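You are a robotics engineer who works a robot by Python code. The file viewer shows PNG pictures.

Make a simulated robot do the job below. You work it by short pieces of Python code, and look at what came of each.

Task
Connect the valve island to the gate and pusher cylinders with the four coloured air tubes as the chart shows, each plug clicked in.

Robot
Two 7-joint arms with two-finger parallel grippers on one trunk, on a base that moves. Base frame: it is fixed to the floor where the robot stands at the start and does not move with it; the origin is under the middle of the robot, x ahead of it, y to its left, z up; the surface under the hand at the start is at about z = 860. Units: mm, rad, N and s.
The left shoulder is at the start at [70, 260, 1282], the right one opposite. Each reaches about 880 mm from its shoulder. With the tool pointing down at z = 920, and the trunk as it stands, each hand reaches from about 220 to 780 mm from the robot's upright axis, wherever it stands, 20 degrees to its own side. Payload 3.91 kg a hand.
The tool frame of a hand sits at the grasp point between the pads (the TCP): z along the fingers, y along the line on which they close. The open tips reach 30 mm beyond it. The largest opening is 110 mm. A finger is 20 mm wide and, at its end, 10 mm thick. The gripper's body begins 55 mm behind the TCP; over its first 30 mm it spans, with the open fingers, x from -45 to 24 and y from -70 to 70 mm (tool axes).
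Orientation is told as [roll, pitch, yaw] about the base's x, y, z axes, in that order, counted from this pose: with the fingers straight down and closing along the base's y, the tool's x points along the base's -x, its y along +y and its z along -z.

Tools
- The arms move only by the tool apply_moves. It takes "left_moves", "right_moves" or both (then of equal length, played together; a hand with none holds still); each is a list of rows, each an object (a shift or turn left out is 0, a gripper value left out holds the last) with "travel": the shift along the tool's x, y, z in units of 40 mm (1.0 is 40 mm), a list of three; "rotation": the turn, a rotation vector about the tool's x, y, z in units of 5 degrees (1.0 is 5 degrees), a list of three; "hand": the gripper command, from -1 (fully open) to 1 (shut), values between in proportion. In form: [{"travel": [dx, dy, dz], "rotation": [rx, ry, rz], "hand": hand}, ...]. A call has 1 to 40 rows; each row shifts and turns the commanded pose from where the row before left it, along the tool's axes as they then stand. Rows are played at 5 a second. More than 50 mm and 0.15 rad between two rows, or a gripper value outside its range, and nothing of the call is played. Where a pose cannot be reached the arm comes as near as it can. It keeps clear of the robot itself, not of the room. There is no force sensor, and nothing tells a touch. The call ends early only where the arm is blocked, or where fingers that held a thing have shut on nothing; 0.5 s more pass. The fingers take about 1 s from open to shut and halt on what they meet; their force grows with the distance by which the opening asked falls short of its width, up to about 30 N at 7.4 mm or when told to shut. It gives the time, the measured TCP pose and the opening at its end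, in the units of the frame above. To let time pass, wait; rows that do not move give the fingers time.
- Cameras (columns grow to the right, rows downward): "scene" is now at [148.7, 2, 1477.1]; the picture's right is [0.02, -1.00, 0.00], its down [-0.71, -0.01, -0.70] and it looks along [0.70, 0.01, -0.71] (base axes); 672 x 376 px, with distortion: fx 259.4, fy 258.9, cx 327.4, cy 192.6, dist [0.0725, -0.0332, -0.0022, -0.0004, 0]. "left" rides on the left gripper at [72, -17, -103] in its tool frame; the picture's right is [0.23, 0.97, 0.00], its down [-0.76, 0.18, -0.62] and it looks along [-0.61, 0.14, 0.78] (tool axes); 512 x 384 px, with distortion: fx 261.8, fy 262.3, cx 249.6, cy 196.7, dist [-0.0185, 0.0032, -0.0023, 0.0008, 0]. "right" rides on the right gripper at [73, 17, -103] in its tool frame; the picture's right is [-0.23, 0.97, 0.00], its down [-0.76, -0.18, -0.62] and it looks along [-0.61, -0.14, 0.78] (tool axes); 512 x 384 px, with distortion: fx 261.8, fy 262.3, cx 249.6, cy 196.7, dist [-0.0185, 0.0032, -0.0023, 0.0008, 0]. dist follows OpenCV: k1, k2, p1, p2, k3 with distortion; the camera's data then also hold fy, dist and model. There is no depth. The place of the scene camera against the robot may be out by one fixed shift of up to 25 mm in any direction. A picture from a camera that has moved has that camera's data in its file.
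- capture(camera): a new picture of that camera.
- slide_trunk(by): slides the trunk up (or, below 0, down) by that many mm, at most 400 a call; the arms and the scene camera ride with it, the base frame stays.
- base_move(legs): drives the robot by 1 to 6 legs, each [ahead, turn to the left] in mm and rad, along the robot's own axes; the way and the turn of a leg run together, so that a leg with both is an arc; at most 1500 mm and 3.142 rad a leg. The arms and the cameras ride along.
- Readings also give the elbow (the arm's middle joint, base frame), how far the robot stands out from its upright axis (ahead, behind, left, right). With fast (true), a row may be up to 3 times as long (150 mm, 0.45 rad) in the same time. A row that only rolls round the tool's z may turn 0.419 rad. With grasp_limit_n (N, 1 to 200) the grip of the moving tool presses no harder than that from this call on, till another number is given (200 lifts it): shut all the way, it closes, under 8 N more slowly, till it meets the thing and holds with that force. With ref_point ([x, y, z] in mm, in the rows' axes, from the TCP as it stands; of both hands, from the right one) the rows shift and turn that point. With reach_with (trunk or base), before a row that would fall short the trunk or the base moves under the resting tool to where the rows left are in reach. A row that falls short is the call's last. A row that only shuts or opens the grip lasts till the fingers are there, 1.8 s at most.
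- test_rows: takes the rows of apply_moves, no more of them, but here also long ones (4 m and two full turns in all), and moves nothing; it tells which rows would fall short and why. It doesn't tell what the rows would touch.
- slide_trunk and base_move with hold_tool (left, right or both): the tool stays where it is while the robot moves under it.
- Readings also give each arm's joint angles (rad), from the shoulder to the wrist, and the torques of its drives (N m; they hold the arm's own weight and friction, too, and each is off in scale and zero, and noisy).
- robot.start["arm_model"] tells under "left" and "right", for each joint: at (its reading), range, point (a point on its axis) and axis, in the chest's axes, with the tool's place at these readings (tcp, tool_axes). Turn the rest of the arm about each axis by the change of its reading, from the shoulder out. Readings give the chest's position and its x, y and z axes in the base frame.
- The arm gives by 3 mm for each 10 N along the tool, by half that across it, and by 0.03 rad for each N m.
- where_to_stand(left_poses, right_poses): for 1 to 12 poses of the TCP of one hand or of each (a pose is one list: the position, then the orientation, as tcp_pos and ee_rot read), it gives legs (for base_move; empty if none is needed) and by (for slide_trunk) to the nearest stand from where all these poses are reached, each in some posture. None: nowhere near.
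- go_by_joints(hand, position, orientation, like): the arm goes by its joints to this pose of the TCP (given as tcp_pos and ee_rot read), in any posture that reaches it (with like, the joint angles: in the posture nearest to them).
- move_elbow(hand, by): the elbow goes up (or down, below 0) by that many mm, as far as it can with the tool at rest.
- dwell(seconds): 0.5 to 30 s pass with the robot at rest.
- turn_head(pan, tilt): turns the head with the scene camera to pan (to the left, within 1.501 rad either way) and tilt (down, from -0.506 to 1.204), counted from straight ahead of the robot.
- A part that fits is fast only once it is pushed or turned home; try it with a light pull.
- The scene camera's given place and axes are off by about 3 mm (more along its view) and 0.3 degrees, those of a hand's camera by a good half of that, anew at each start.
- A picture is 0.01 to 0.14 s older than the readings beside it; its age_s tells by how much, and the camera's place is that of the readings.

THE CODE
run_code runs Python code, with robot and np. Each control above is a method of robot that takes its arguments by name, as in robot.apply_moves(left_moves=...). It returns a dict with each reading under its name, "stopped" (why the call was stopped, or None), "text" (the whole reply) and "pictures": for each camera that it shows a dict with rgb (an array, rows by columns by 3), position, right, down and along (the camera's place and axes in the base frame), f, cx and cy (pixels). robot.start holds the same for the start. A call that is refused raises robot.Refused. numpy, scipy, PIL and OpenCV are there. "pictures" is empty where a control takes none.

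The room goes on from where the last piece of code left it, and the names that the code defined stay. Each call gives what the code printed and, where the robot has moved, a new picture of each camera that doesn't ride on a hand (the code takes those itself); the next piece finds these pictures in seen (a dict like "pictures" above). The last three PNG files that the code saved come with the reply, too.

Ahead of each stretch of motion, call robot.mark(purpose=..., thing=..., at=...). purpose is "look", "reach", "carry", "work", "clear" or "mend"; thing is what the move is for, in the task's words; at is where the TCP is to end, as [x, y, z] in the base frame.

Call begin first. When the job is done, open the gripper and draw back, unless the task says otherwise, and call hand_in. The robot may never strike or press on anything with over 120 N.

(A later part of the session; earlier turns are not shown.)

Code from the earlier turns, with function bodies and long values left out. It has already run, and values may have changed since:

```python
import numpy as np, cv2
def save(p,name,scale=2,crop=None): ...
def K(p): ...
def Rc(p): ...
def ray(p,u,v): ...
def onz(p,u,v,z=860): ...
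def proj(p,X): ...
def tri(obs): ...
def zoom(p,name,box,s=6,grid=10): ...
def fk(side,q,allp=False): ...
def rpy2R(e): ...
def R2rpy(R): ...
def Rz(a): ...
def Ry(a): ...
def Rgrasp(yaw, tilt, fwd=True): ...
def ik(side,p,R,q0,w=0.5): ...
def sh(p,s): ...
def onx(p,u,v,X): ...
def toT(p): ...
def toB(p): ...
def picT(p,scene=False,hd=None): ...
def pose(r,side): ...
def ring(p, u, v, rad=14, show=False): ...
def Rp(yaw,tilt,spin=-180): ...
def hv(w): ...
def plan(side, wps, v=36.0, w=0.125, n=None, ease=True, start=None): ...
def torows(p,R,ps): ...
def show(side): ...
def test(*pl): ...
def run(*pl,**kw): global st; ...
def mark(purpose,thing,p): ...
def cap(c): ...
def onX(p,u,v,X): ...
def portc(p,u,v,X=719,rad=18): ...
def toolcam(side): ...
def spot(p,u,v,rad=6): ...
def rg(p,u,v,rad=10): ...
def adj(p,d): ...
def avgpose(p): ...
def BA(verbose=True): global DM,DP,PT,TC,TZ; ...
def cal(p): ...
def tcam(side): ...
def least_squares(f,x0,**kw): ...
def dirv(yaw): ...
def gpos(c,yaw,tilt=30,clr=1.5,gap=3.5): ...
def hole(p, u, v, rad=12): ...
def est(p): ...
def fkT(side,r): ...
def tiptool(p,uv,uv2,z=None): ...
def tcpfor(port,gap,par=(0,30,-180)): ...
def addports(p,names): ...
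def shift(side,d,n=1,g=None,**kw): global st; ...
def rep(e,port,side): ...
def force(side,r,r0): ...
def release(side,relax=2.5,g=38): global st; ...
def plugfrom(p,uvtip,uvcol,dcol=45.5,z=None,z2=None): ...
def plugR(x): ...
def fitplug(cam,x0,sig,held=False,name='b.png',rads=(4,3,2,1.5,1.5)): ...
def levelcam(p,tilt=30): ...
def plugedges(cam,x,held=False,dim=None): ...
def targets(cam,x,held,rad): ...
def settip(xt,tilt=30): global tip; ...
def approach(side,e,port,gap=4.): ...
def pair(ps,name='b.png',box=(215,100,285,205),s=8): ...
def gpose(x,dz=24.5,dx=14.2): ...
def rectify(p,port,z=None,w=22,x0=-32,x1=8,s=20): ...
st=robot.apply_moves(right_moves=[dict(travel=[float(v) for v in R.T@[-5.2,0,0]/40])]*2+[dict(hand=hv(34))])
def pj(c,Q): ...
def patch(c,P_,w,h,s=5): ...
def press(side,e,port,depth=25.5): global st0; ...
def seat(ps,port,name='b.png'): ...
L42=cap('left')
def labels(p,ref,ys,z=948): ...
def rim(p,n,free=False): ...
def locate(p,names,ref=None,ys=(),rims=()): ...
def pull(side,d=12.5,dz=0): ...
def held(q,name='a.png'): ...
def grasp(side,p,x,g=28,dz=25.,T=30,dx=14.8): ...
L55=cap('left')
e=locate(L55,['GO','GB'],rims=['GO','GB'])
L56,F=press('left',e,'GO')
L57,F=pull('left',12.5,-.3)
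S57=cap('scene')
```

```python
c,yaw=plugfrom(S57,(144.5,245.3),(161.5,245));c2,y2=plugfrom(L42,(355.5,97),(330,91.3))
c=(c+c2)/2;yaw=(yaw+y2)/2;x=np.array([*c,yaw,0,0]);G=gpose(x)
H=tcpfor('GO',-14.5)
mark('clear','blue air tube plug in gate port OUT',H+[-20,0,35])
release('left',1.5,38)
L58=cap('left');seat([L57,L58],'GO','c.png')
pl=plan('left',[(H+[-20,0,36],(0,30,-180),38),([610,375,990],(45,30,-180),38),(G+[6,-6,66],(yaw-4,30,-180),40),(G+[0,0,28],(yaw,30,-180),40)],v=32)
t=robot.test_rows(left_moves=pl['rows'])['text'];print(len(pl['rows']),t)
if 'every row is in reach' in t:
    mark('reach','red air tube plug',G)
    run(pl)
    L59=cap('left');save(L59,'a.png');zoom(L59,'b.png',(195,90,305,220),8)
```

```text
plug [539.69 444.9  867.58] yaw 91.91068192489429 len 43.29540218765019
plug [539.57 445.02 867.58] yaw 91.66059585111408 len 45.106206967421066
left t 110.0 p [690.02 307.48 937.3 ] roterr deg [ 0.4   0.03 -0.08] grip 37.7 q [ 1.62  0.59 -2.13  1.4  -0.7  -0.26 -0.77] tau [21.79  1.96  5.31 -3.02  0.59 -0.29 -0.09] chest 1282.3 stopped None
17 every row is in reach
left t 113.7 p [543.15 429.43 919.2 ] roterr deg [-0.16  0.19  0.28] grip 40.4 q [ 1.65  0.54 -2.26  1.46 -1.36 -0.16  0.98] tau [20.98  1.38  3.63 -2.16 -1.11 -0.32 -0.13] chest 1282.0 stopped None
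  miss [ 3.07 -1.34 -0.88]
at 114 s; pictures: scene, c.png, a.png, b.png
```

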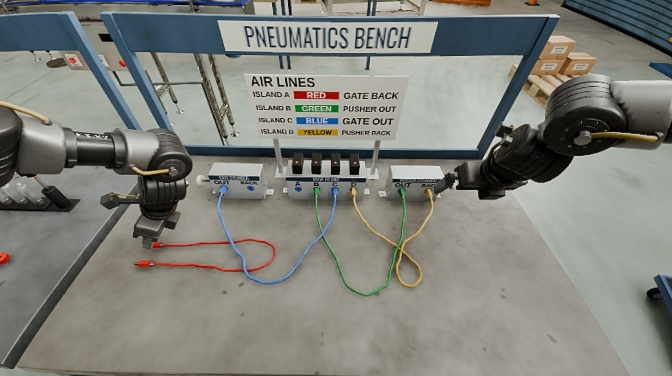

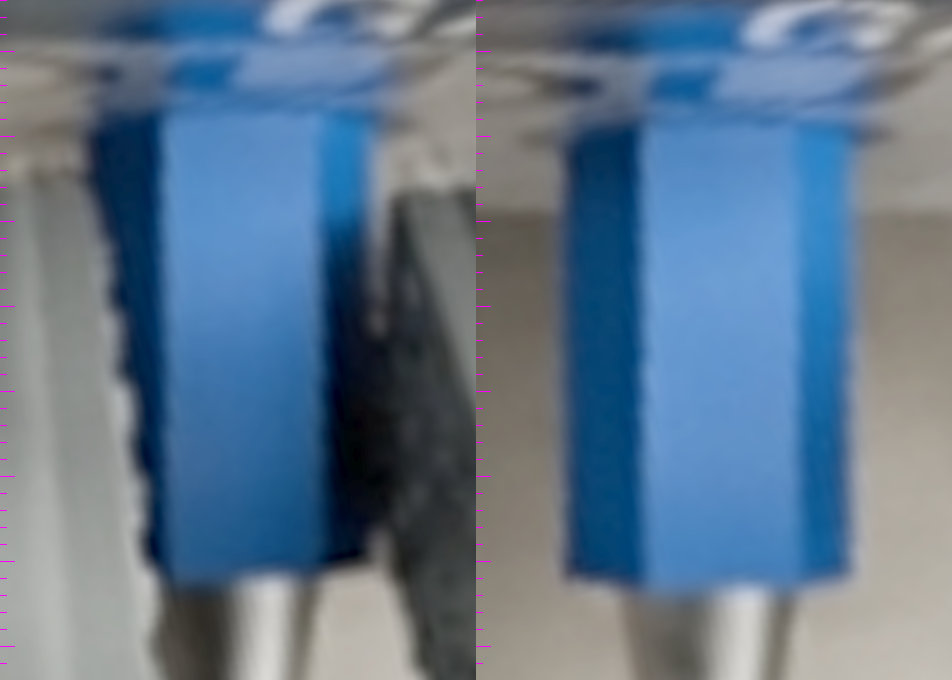

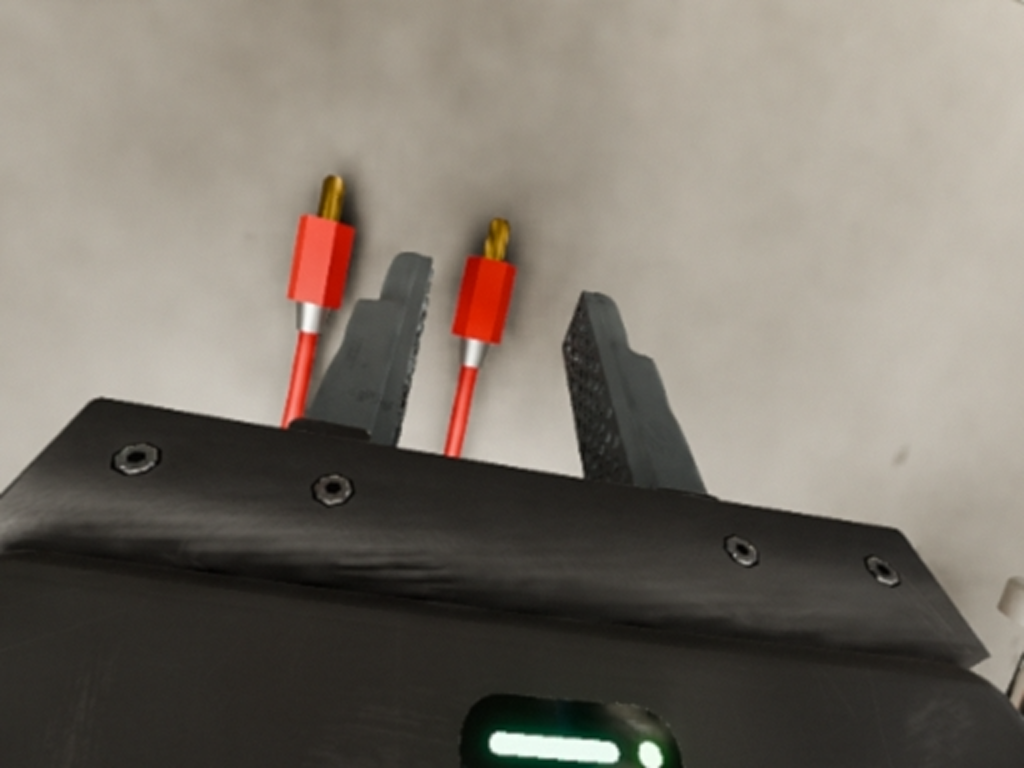

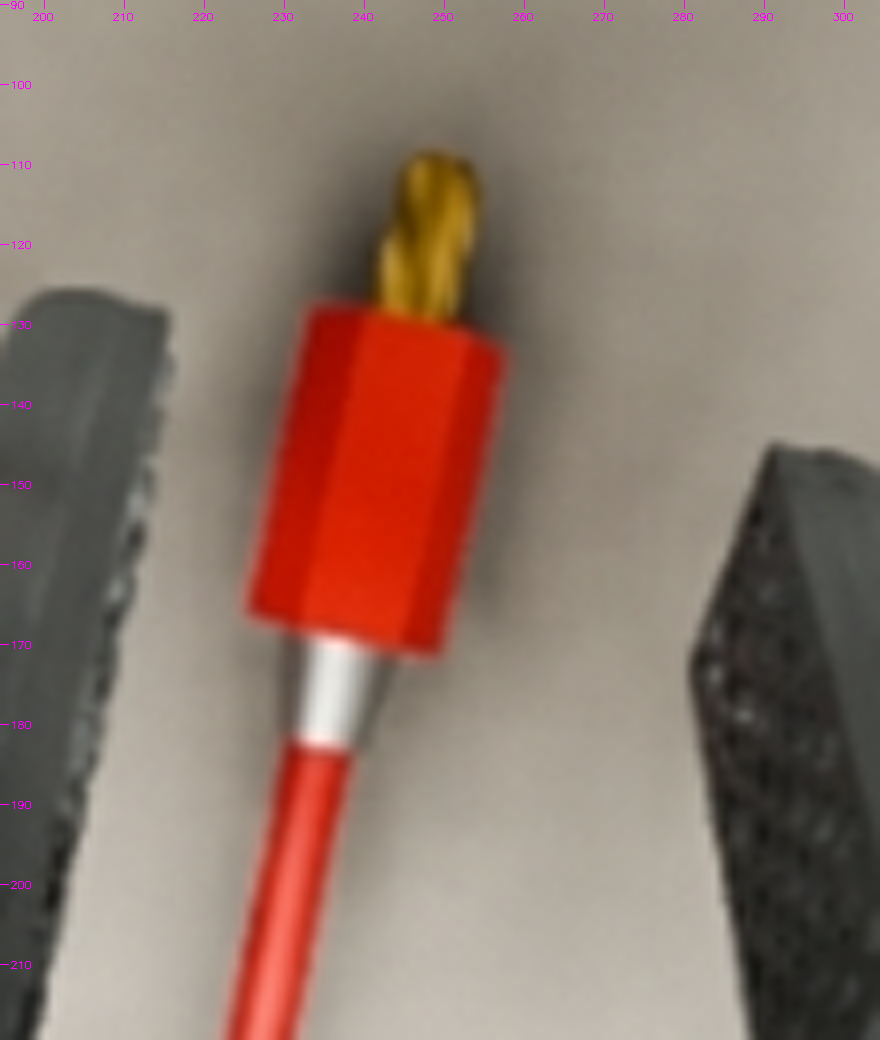

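```python
c,yaw=plugfrom(L59,(250.3,108.4),(234.2,183),49.6)
x=fitplug(cal(L59),[*c,yaw,0,0],[3,3,3,3,3,5],False,'c.png',(2,1.5,1.3,1.3))
assert abs(x[3]-yaw)<2 and abs(x[2]-TZ-7.5)<3
x[2]=(x[2]+TZ+7.5)/2;x[4]=0
mark('reach','red air tube plug',gpose(x))
L60,xt=grasp('left',L59,x,30,24.6);save(L60,'b.png')
```

```text
plug [538.27 445.58 867.58] yaw 90.91585920402802 len 50.032166137739914
plug [538.48 445.93 866.56  90.83   0.43   0.11] rms px 0.31 tip [538.08 473.43 866.35]
left t 115.4 p [538.06 430.71 892.4 ] roterr deg [-0.03 -0.15 -0.29] grip 15.6 q [ 1.59  0.54 -2.27  1.44 -1.31 -0.21  0.96] tau [20.94  1.4   3.76 -2.59 -1.15 -0.15  0.  ] chest 1281.9 stopped None
  miss [-0.63 -0.43  0.73]
plug [ 14.25  -0.09 -23.39   0.26   0.98  -2.39] rms px 0.35 tip [ 41.75   0.04 -23.86]
height 24.23607180293459
at 115 s; pictures: scene, c.png, a.png, b.png
```

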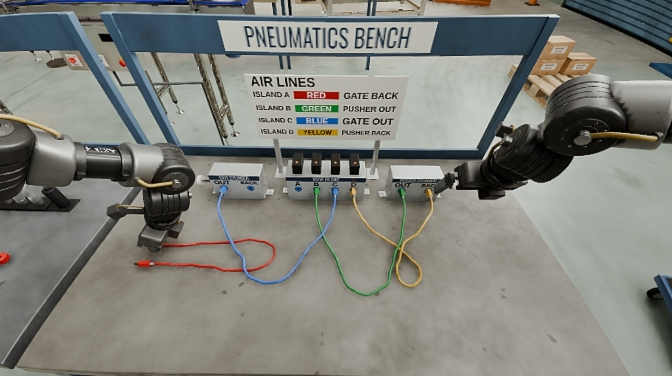

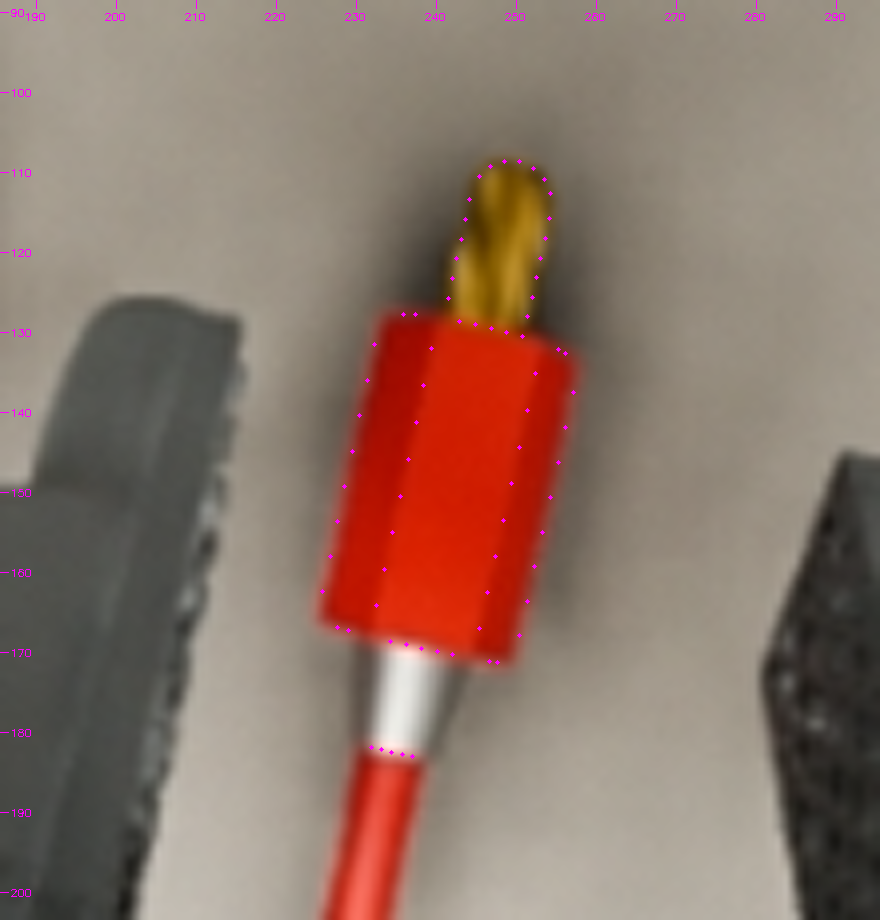

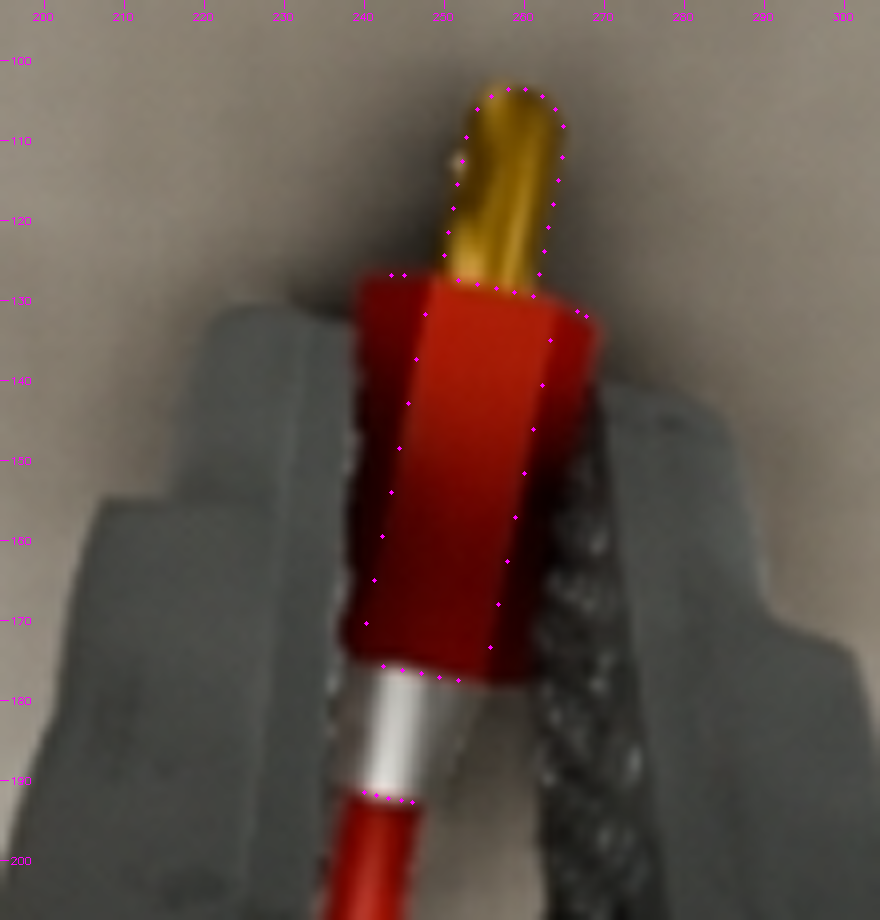

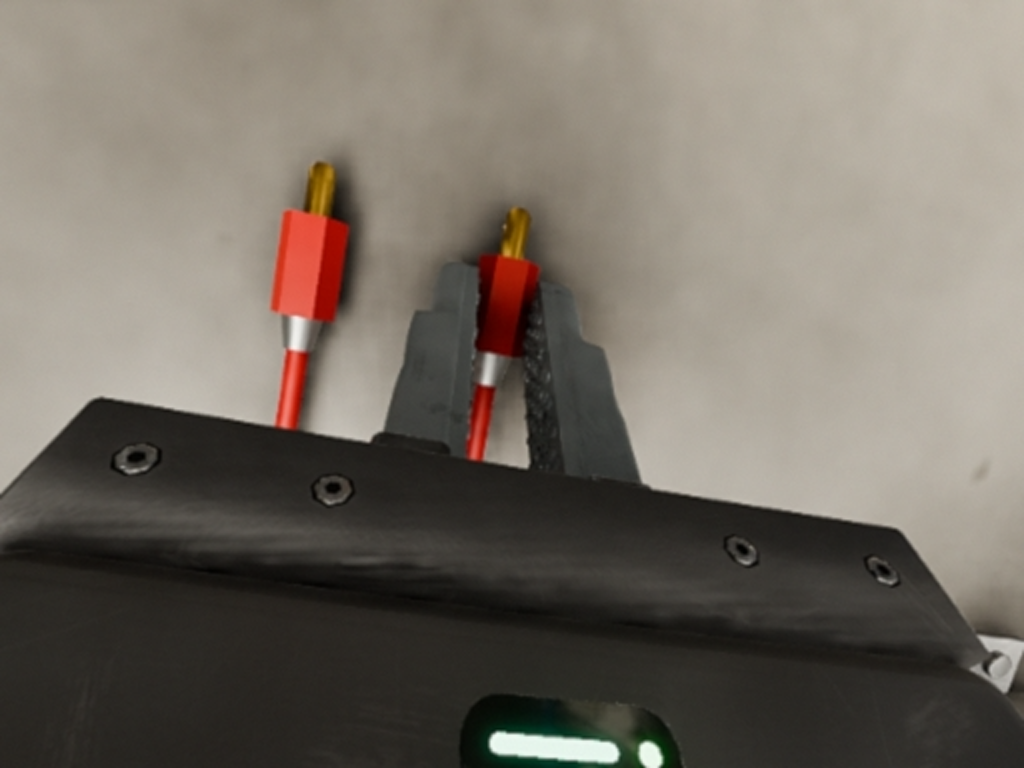

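```python
settip(xt);e=est(L60);par=(0.,30,-180)
pl=plan('left',[(e[0]+[4,-3,35],(86,30,-180),0),([580,345,1015],(42,30,-180),0),([598,190,1015],(4,30,-180),0),([612,96,965],par,0),(tcpfor('A',40,par)+[0,0,1],par,0),(tcpfor('A',22,par),par,0)],start=e,v=28)
t=robot.test_rows(left_moves=pl['rows'])['text'];print(len(pl['rows']),t)
if 'every row is in reach' in t:
    mark('carry','red air tube plug to valve island port A',tcpfor('A',-14.5))
    run(pl)
    L61=cap('left');save(L61,'a.png')
    xt=fitplug(levelcam(L61),xt,[3,1,3,2,5,5],True,'b.png',(2,1.5,1.3,1.3));settip(xt)
    e=locate(L61,['A'],rims=['A','B','C']);rep(e,'A','left')
    S61=cap('scene');zoom(S61,'c.png',(120,160,455,335),4)
```

```text
22 every row is in reach
left t 120.3 p [654.44  82.81 933.7 ] roterr deg [-0.2  -0.2   0.09] grip 15.6 q [ 1.62  0.13 -2.11  1.42 -0.9  -0.38 -0.28] tau [22.05  1.68  4.93 -3.04  0.13 -0.43 -0.12] chest 1282.2 stopped None
  miss [ 0.22  0.7  -0.19]
plug [ 14.18   0.2  -23.32   0.89   0.99  -0.62] rms px 0.28 tip [ 41.67   0.62 -23.79]
 rim A [ 0.03 -0.04] 10.96 0.07
 rim B [ 0.1  -0.05] 10.88 0.41
 rim C [ 0.08 -0.15] 10.89 0.39
fit [-0.05  0.6   0.02 -0.14  0.06 -0.04] [-0.15  0.13  0.07 -0.    0.1   0.02  0.13 -0.08]
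tcp [654.37  83.23 933.9 ] rot [-0.2  -0.24  0.08] tip-port [-21.82   1.69   0.26] fk [654.56  83.05 934.14]
at 120 s; pictures: scene, a.png, b.png, c.png
```

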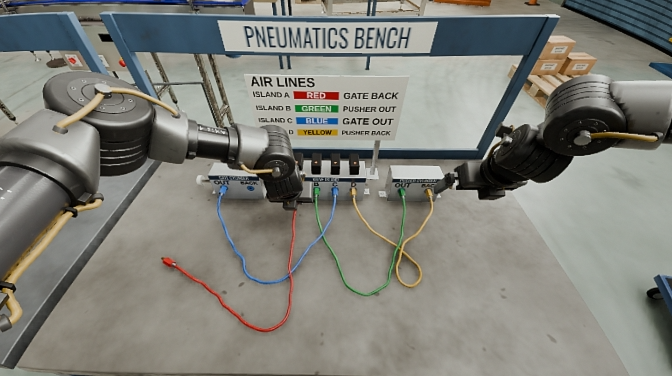

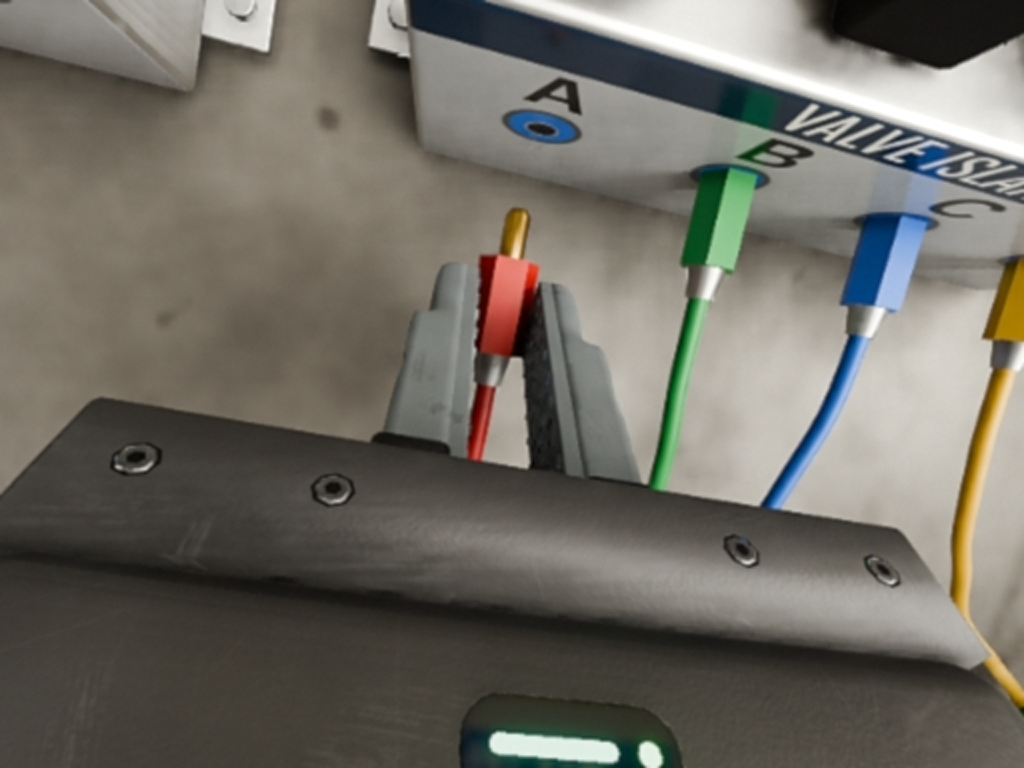

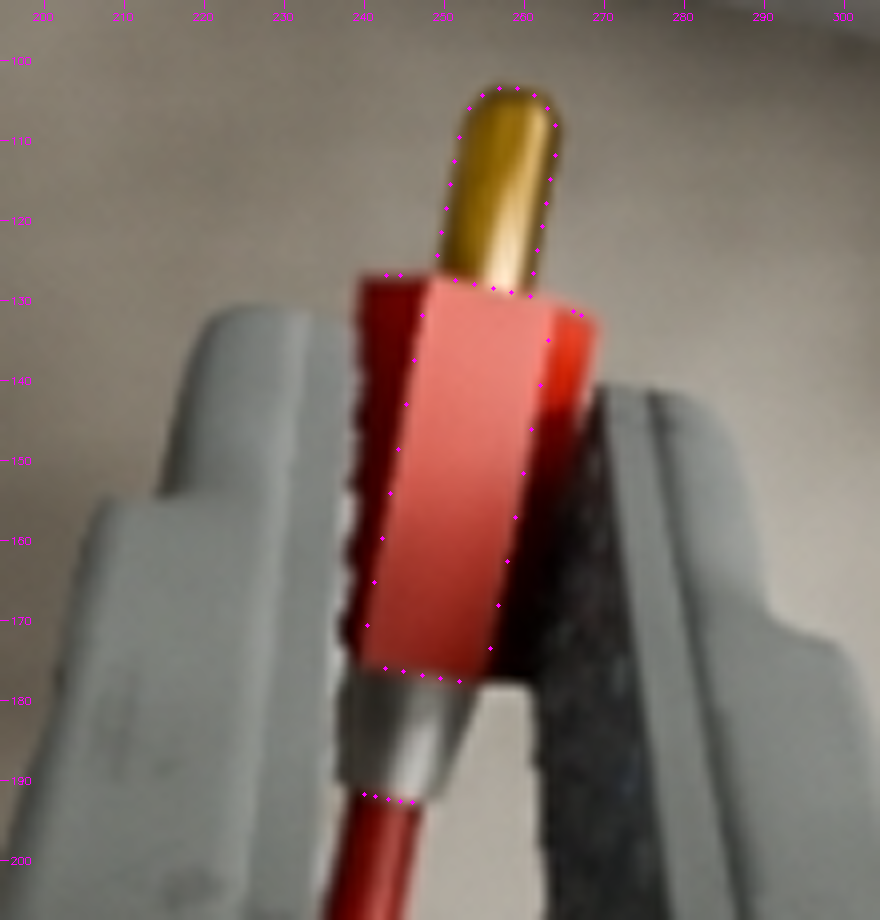

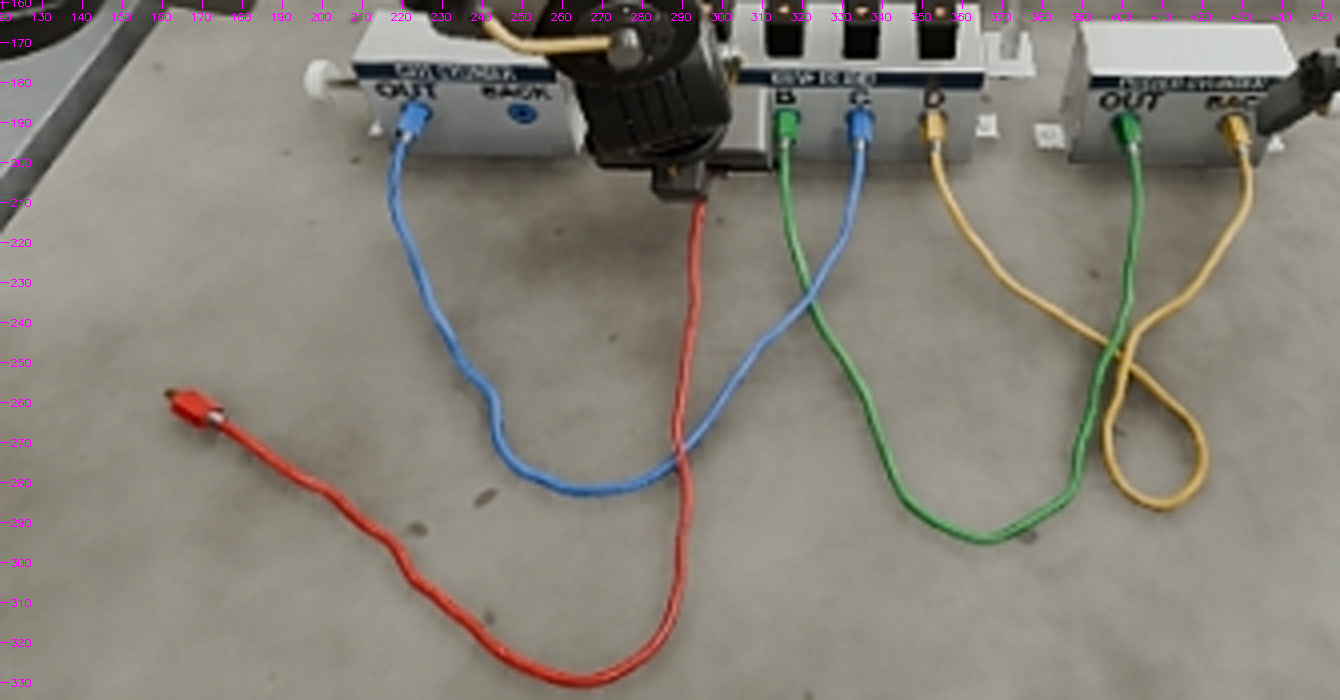

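```python
approach('left',e,'A')
L62=cap('left');save(L62,'a.png');zoom(L62,'b.png',(210,55,310,155),8)
e=locate(L62,['A'],rims=['A','B','C']);rep(e,'A','left')
```

```text
left t 121.3 p [672.53  80.03 933.3 ] roterr deg [-0.2  -0.2   0.15] grip 15.6 q [ 1.61  0.11 -2.11  1.32 -0.88 -0.34 -0.34] tau [23.36  1.61  5.08 -2.68  0.18 -0.46 -0.08] chest 1282.2 stopped None
 rim A [-0.03  0.11] 10.96 0.41
 rim B [0.05 0.23] 10.96 0.3
 rim C [-0.48 -1.15] 11.24 0.8
fit [ 0.48  1.05 -0.12 -0.23  0.35 -0.19] [ 0.13  0.29 -0.15  0.13 -0.69  0.17  0.8  -0.56]
tcp [672.26  80.71 933.64] rot [-0.23 -0.18  0.15] tip-port [-3.96 -0.79 -0.05] fk [672.17  80.55 932.7 ]
at 121 s; pictures: scene, a.png, b.png
```

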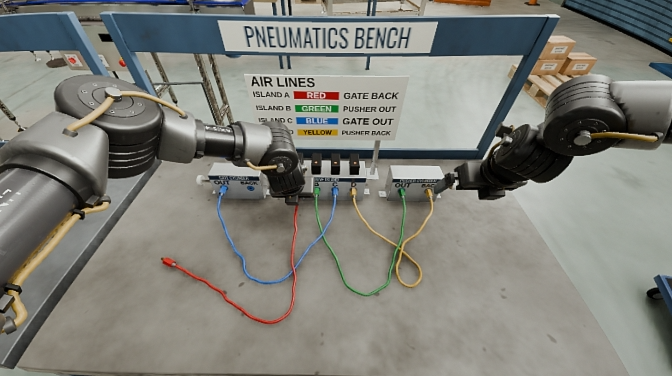

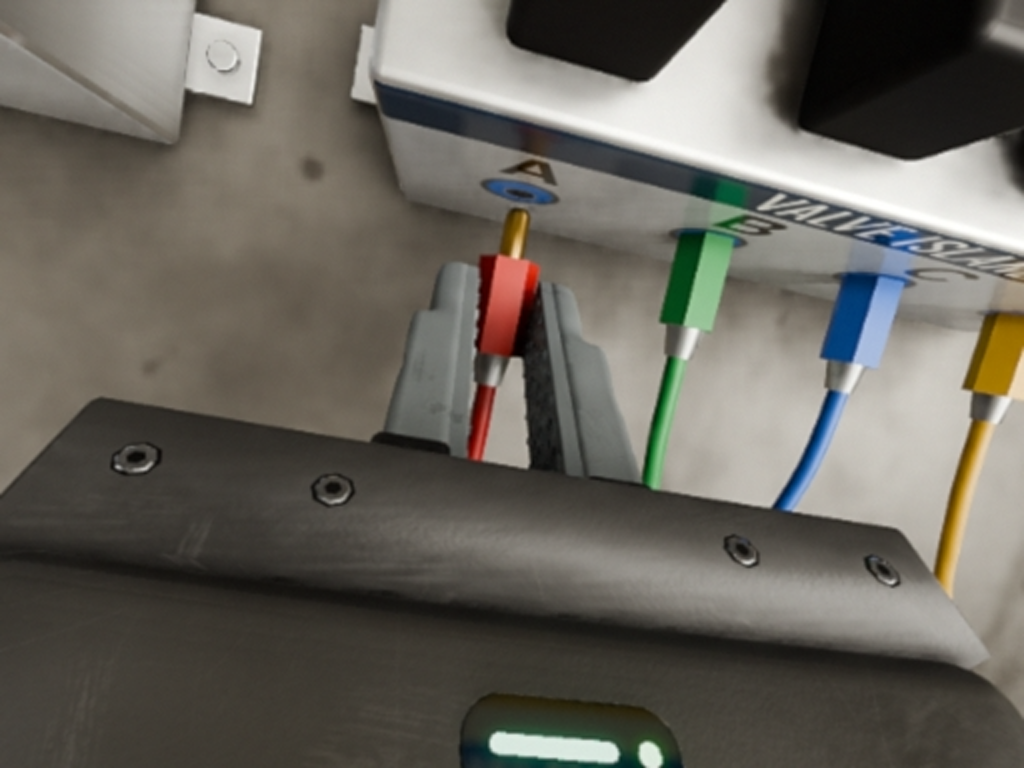

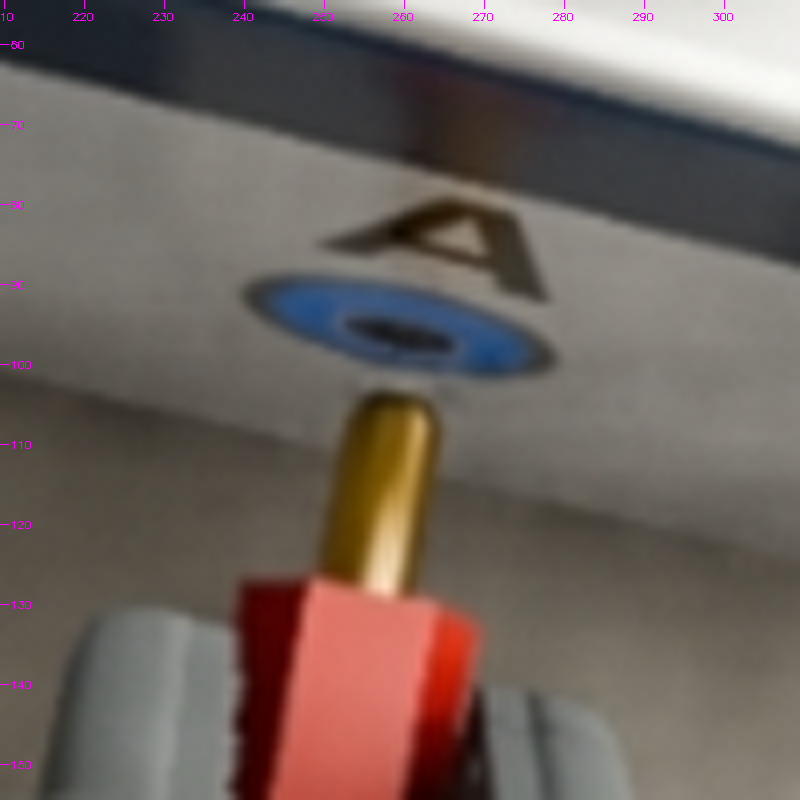

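```python
mark('work','red air tube plug pressed home in port A',tcpfor('A',-14.5))
L63,F=press('left',e,'A');seat([L62,L63],'A')
```

```text
left t 122.7 p [691.38  82.3  934.  ] roterr deg [-0.05  1.07 -0.17] grip 15.6 q [ 1.59  0.08 -2.12  1.19 -0.86 -0.24 -0.42] tau [ 31.73   4.79   5.05 -10.64   2.62  -3.82  -0.07] chest 1282.5 stopped None
force [21.92 -0.96 -1.78]
at 123 s; pictures: scene, b.png
```

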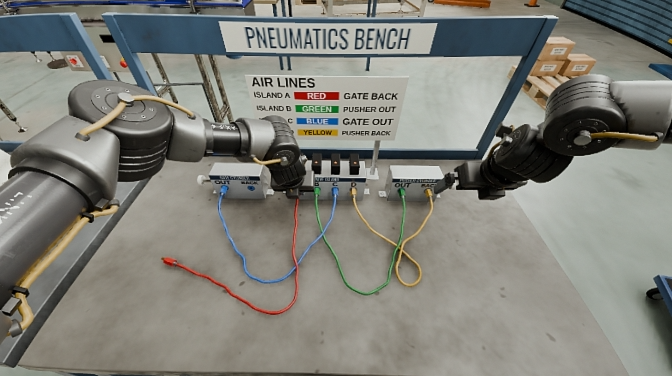

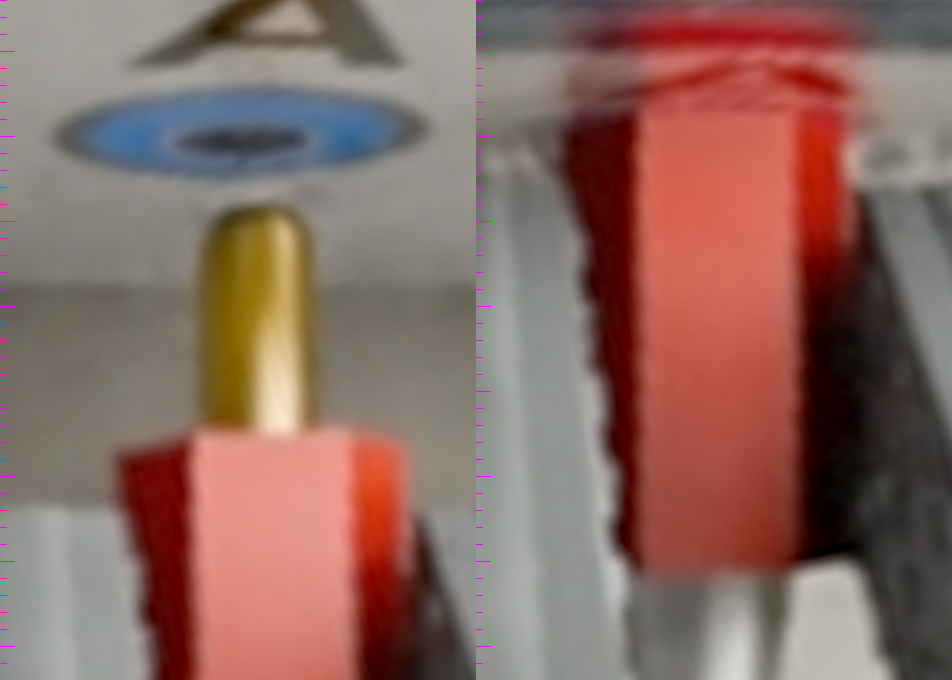

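```python
mark('work','light pull on the red plug in port A',tcpfor('A',-14.5))
L64,F=pull('left',12.7,.3);seat([L63,L64],'A')
S64=cap('scene');zoom(S64,'a.png',(145,240,215,290),14)
```

```text
left t 123.4 p [691.45  81.38 934.4 ] roterr deg [-0.3  -0.14 -0.02] grip 15.6 q [ 1.6   0.1  -2.11  1.24 -0.86 -0.29 -0.39] tau [23.28  2.83  4.51 -2.35 -0.08 -0.34  0.08] chest 1283.0 stopped None
force [-0.79  0.85 -0.2 ]
at 123 s; pictures: scene, b.png, a.png
```

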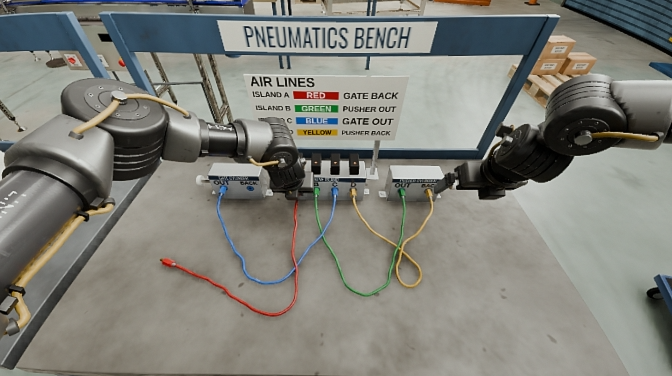

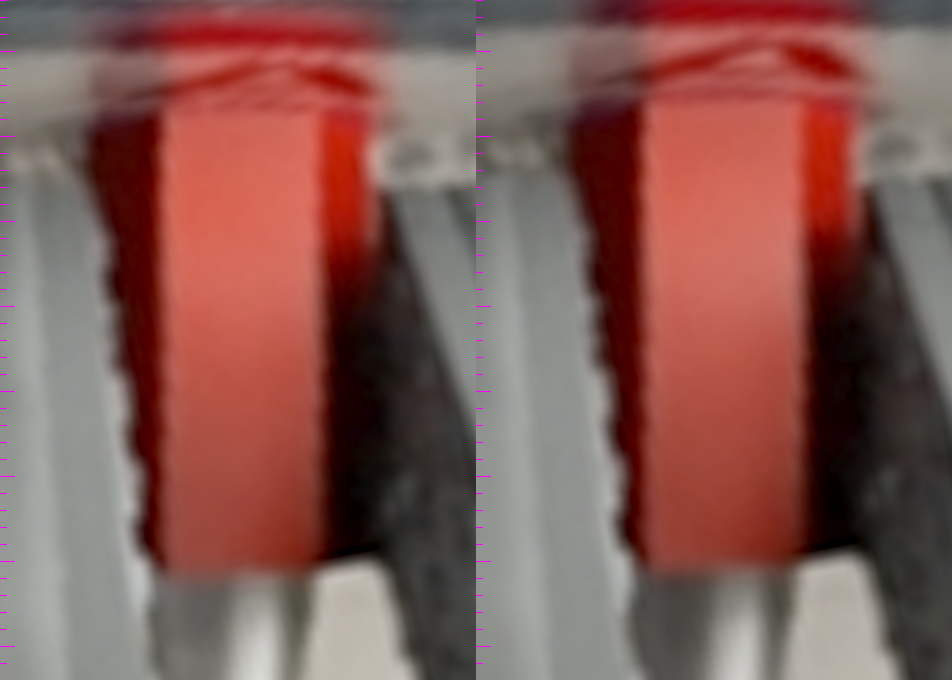

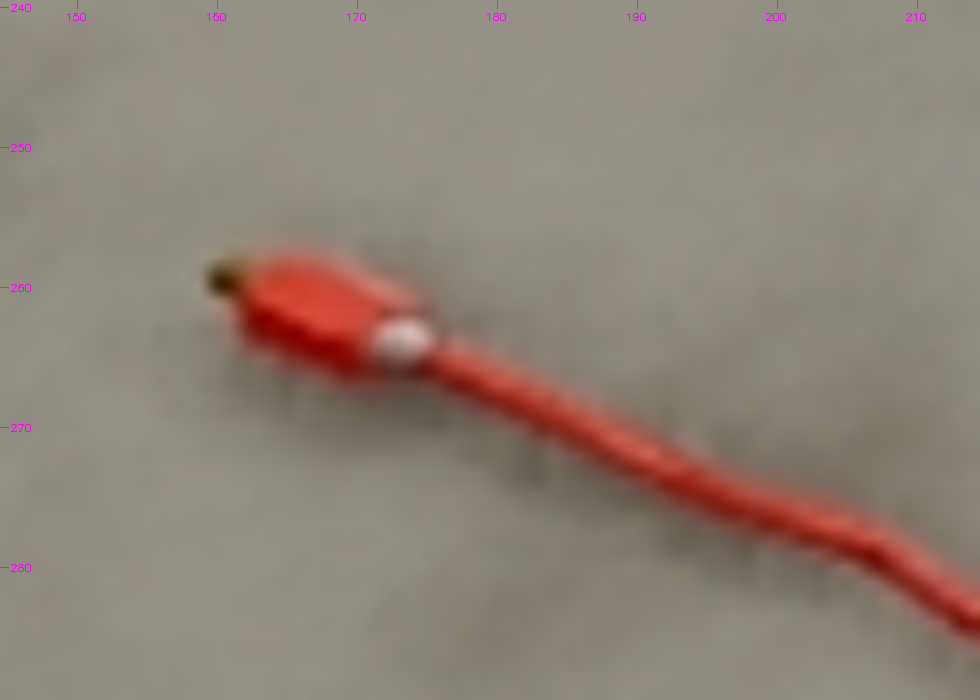

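```python
shift('left',[-2,0,0]);L65=cap('left');print(force('left',st,st0));seat([L64,L65],'A')
```

```text
left t 123.8 p [691.23  81.41 934.2 ] roterr deg [-0.35 -0.37 -0.11] grip 15.6 q [ 1.6   0.1  -2.11  1.25 -0.86 -0.3  -0.39] tau [23.12  2.56  4.78 -1.6  -0.73  0.17  0.06] chest 1283.1 stopped None
[-5.82  2.07  2.75]
at 124 s; pictures: scene, b.png
```

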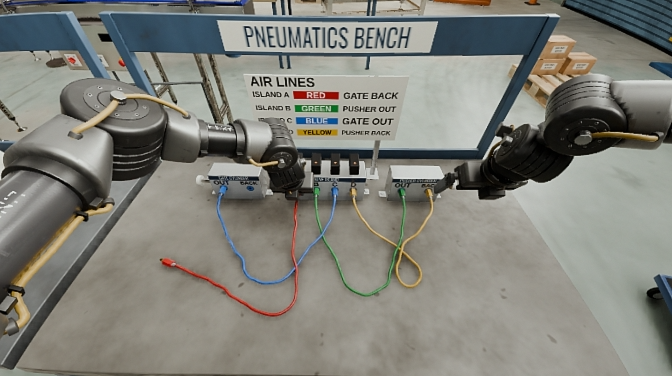

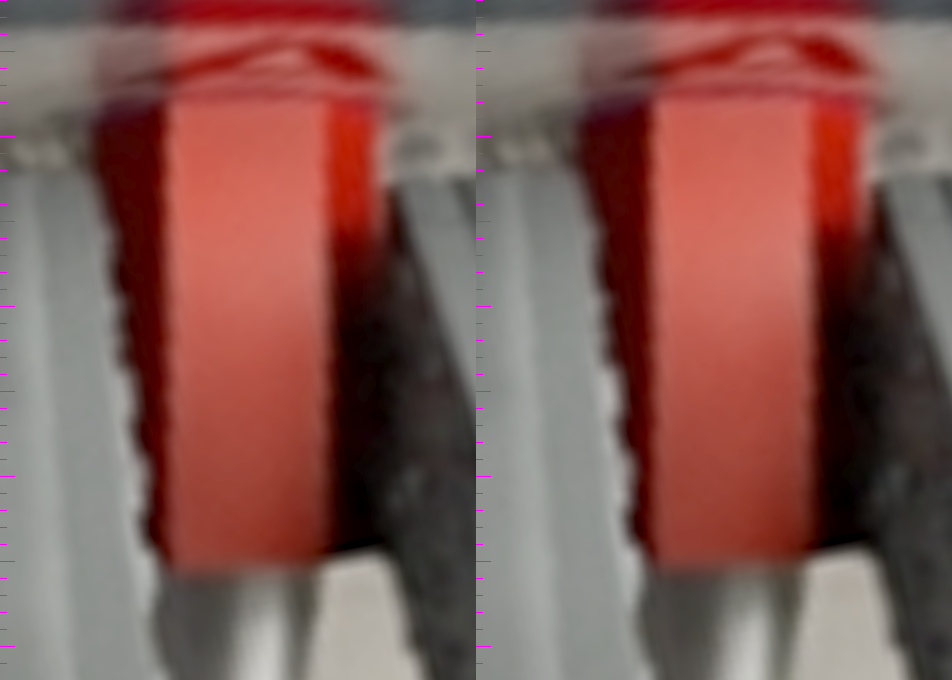

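```python
c,yaw=plugfrom(S64,(159.3,258.7),(173.2,263.7));x=np.array([*c,yaw,0,0]);G=gpose(x)
H=tcpfor('A',-14.5)
mark('clear','red air tube plug in port A',H+[-20,0,35])
release('left',2.5,36)
L66=cap('left');seat([L65,L66],'A','c.png')
pl=plan('left',[(H+[-20,0,36],(0,30,-180),36),([580,225,995],(32,30,-180),38),(G+[8,-14,68],(yaw-3,30,-180),40),(G+[0,0,30],(yaw,30,-180),40)],v=32)
t=robot.test_rows(left_moves=pl['rows'])['text'];print(len(pl['rows']),t)
if 'every row is in reach' in t:
    mark('reach','other plug of the red air tube',G)
    run(pl)
    L67=cap('left');save(L67,'a.png');zoom(L67,'b.png',(195,90,305,220),8)
```

```text
plug [490.95 388.91 867.58] yaw 71.4089035561208 len 42.90729401911586
left t 124.9 p [689.56  83.83 932.9 ] roterr deg [ 0.1   0.15 -0.08] grip 35.6 q [ 1.6   0.09 -2.11  1.23 -0.87 -0.28 -0.4 ] tau [24.09  1.43  4.27 -3.08  0.09 -0.42 -0.04] chest 1282.2 stopped None
16 every row is in reach
left t 128.6 p [484.82 374.35 921.5 ] roterr deg [ 0.25 -0.4   0.31] grip 38.3 q [ 1.72  0.51 -2.37  1.92 -1.31 -0.37  1.11] tau [19.83  1.75  3.53 -1.02 -1.22 -0.17 -0.08] chest 1282.7 stopped None
  miss [-1.6  -1.1  -0.58]
at 129 s; pictures: scene, c.png, a.png, b.png
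```

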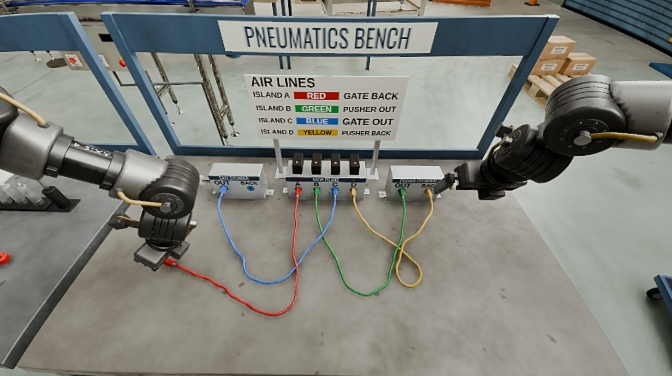

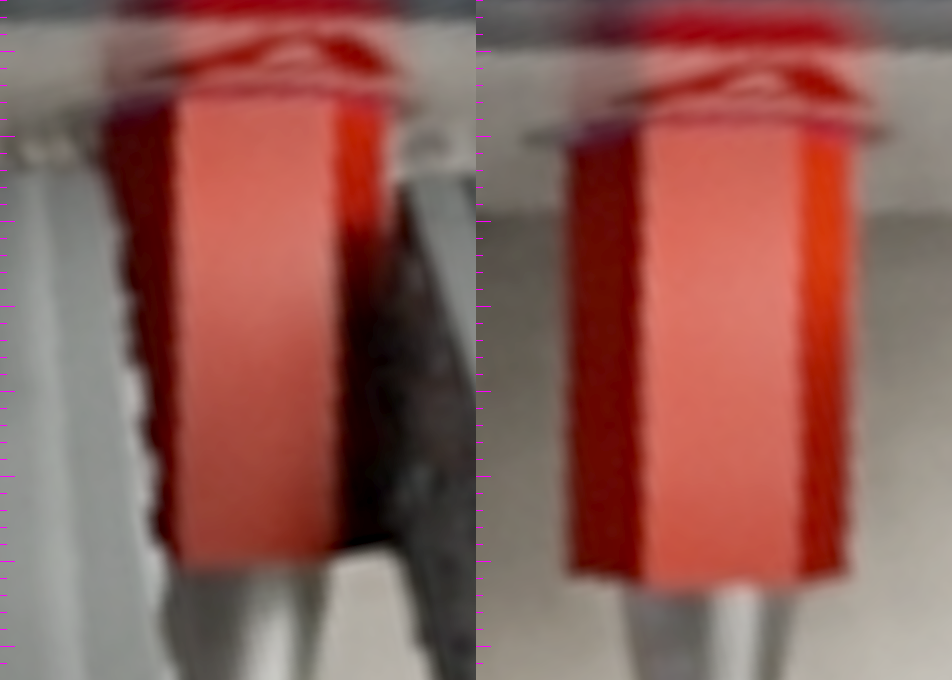

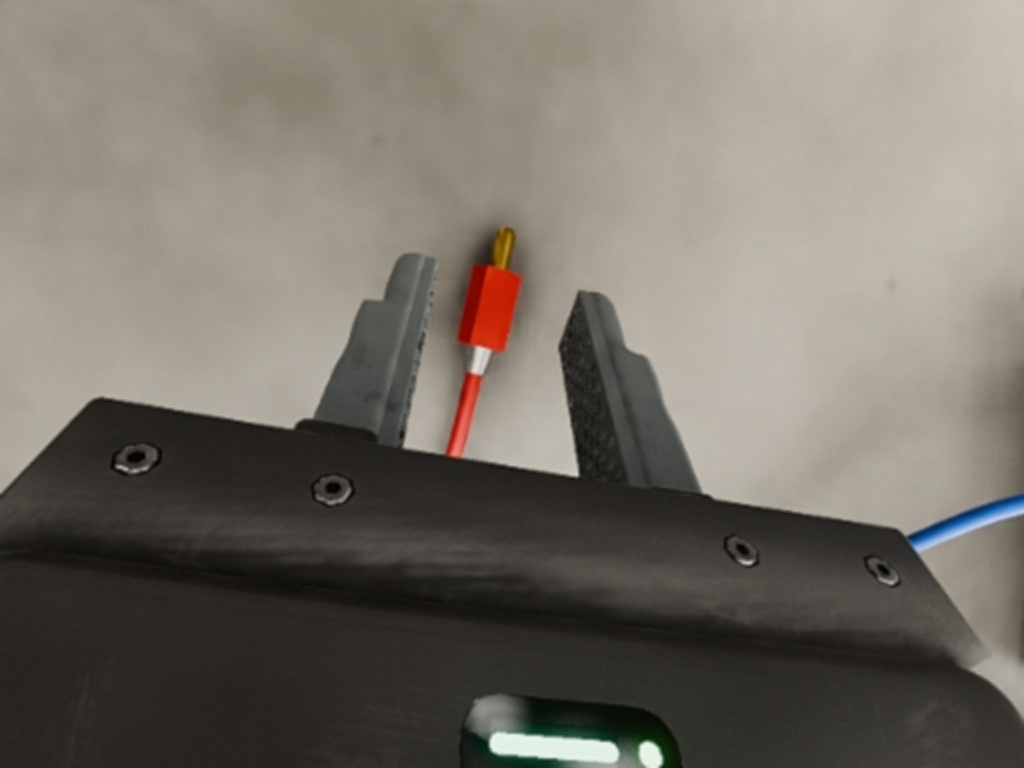

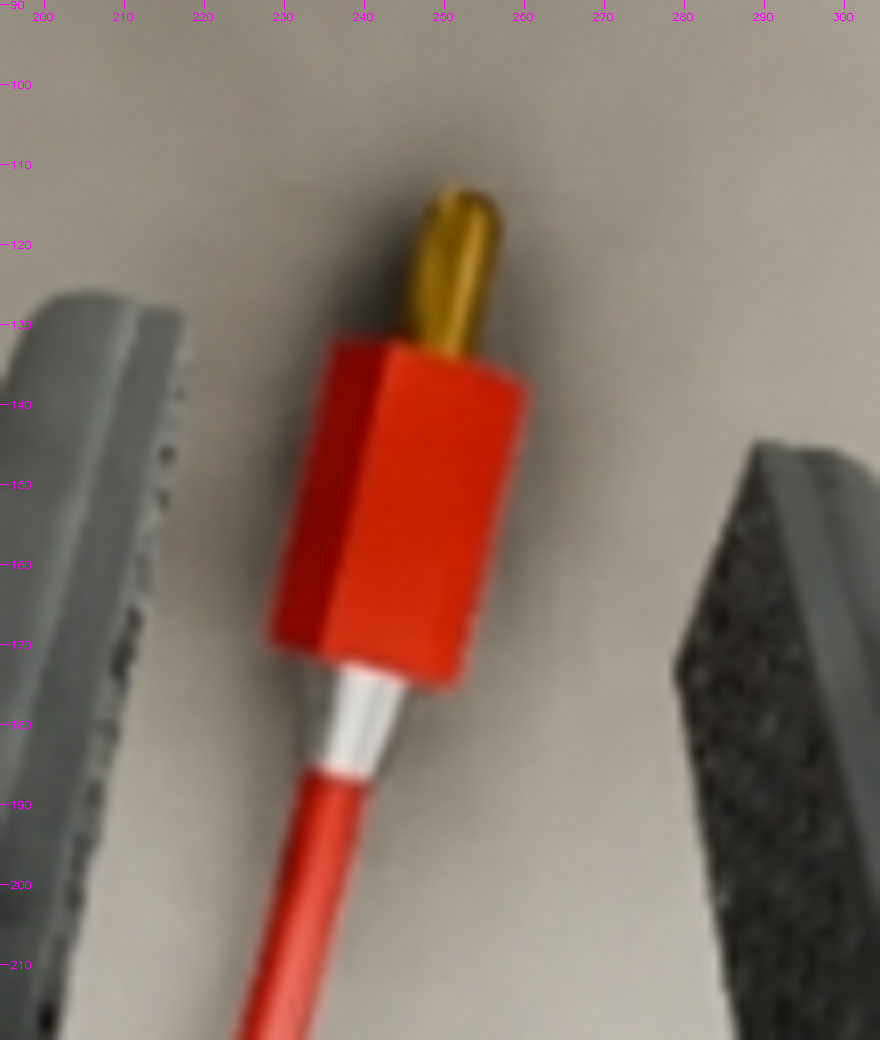

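```python
c,yaw=plugfrom(L67,(253.5,112.5),(236.7,186.2),49.6)
x=fitplug(cal(L67),[*c,yaw,0,0],[3,3,3,3,5,5],False,'c.png',(2,1.5,1.3,1.3))
assert abs(x[3]-yaw)<2 and abs(x[2]-TZ-7.5)<3 and abs(x[4])<3.5
x[2]=(x[2]+TZ+7.5)/2;x[4]=0
mark('reach','other plug of the red air tube',gpose(x))
L68,xt=grasp('left',L67,x,30,24.6);save(L68,'b.png')
```

```text
plug [488.61 388.04 867.58] yaw 69.97695572193622 len 50.382907284579446
plug [488.62 387.98 867.29  69.38   1.43   0.23] rms px 0.32 tip [498.31 413.71 866.6 ]
left t 130.6 p [485.77 371.19 892.8 ] roterr deg [-0.32  0.23 -0.29] grip 15.7 q [ 1.66  0.5  -2.38  1.87 -1.26 -0.43  1.04] tau [19.76  1.28  3.29 -0.98 -1.19 -0.22 -0.07] chest 1282.7 stopped None
  miss [ 2.37 -2.95  0.76]
plug [ 16.04   0.22 -24.47   0.55   1.51   0.36] rms px 0.37 tip [ 43.53   0.48 -25.19]
height 24.738223159625022
at 131 s; pictures: scene, c.png, a.png, b.png
```

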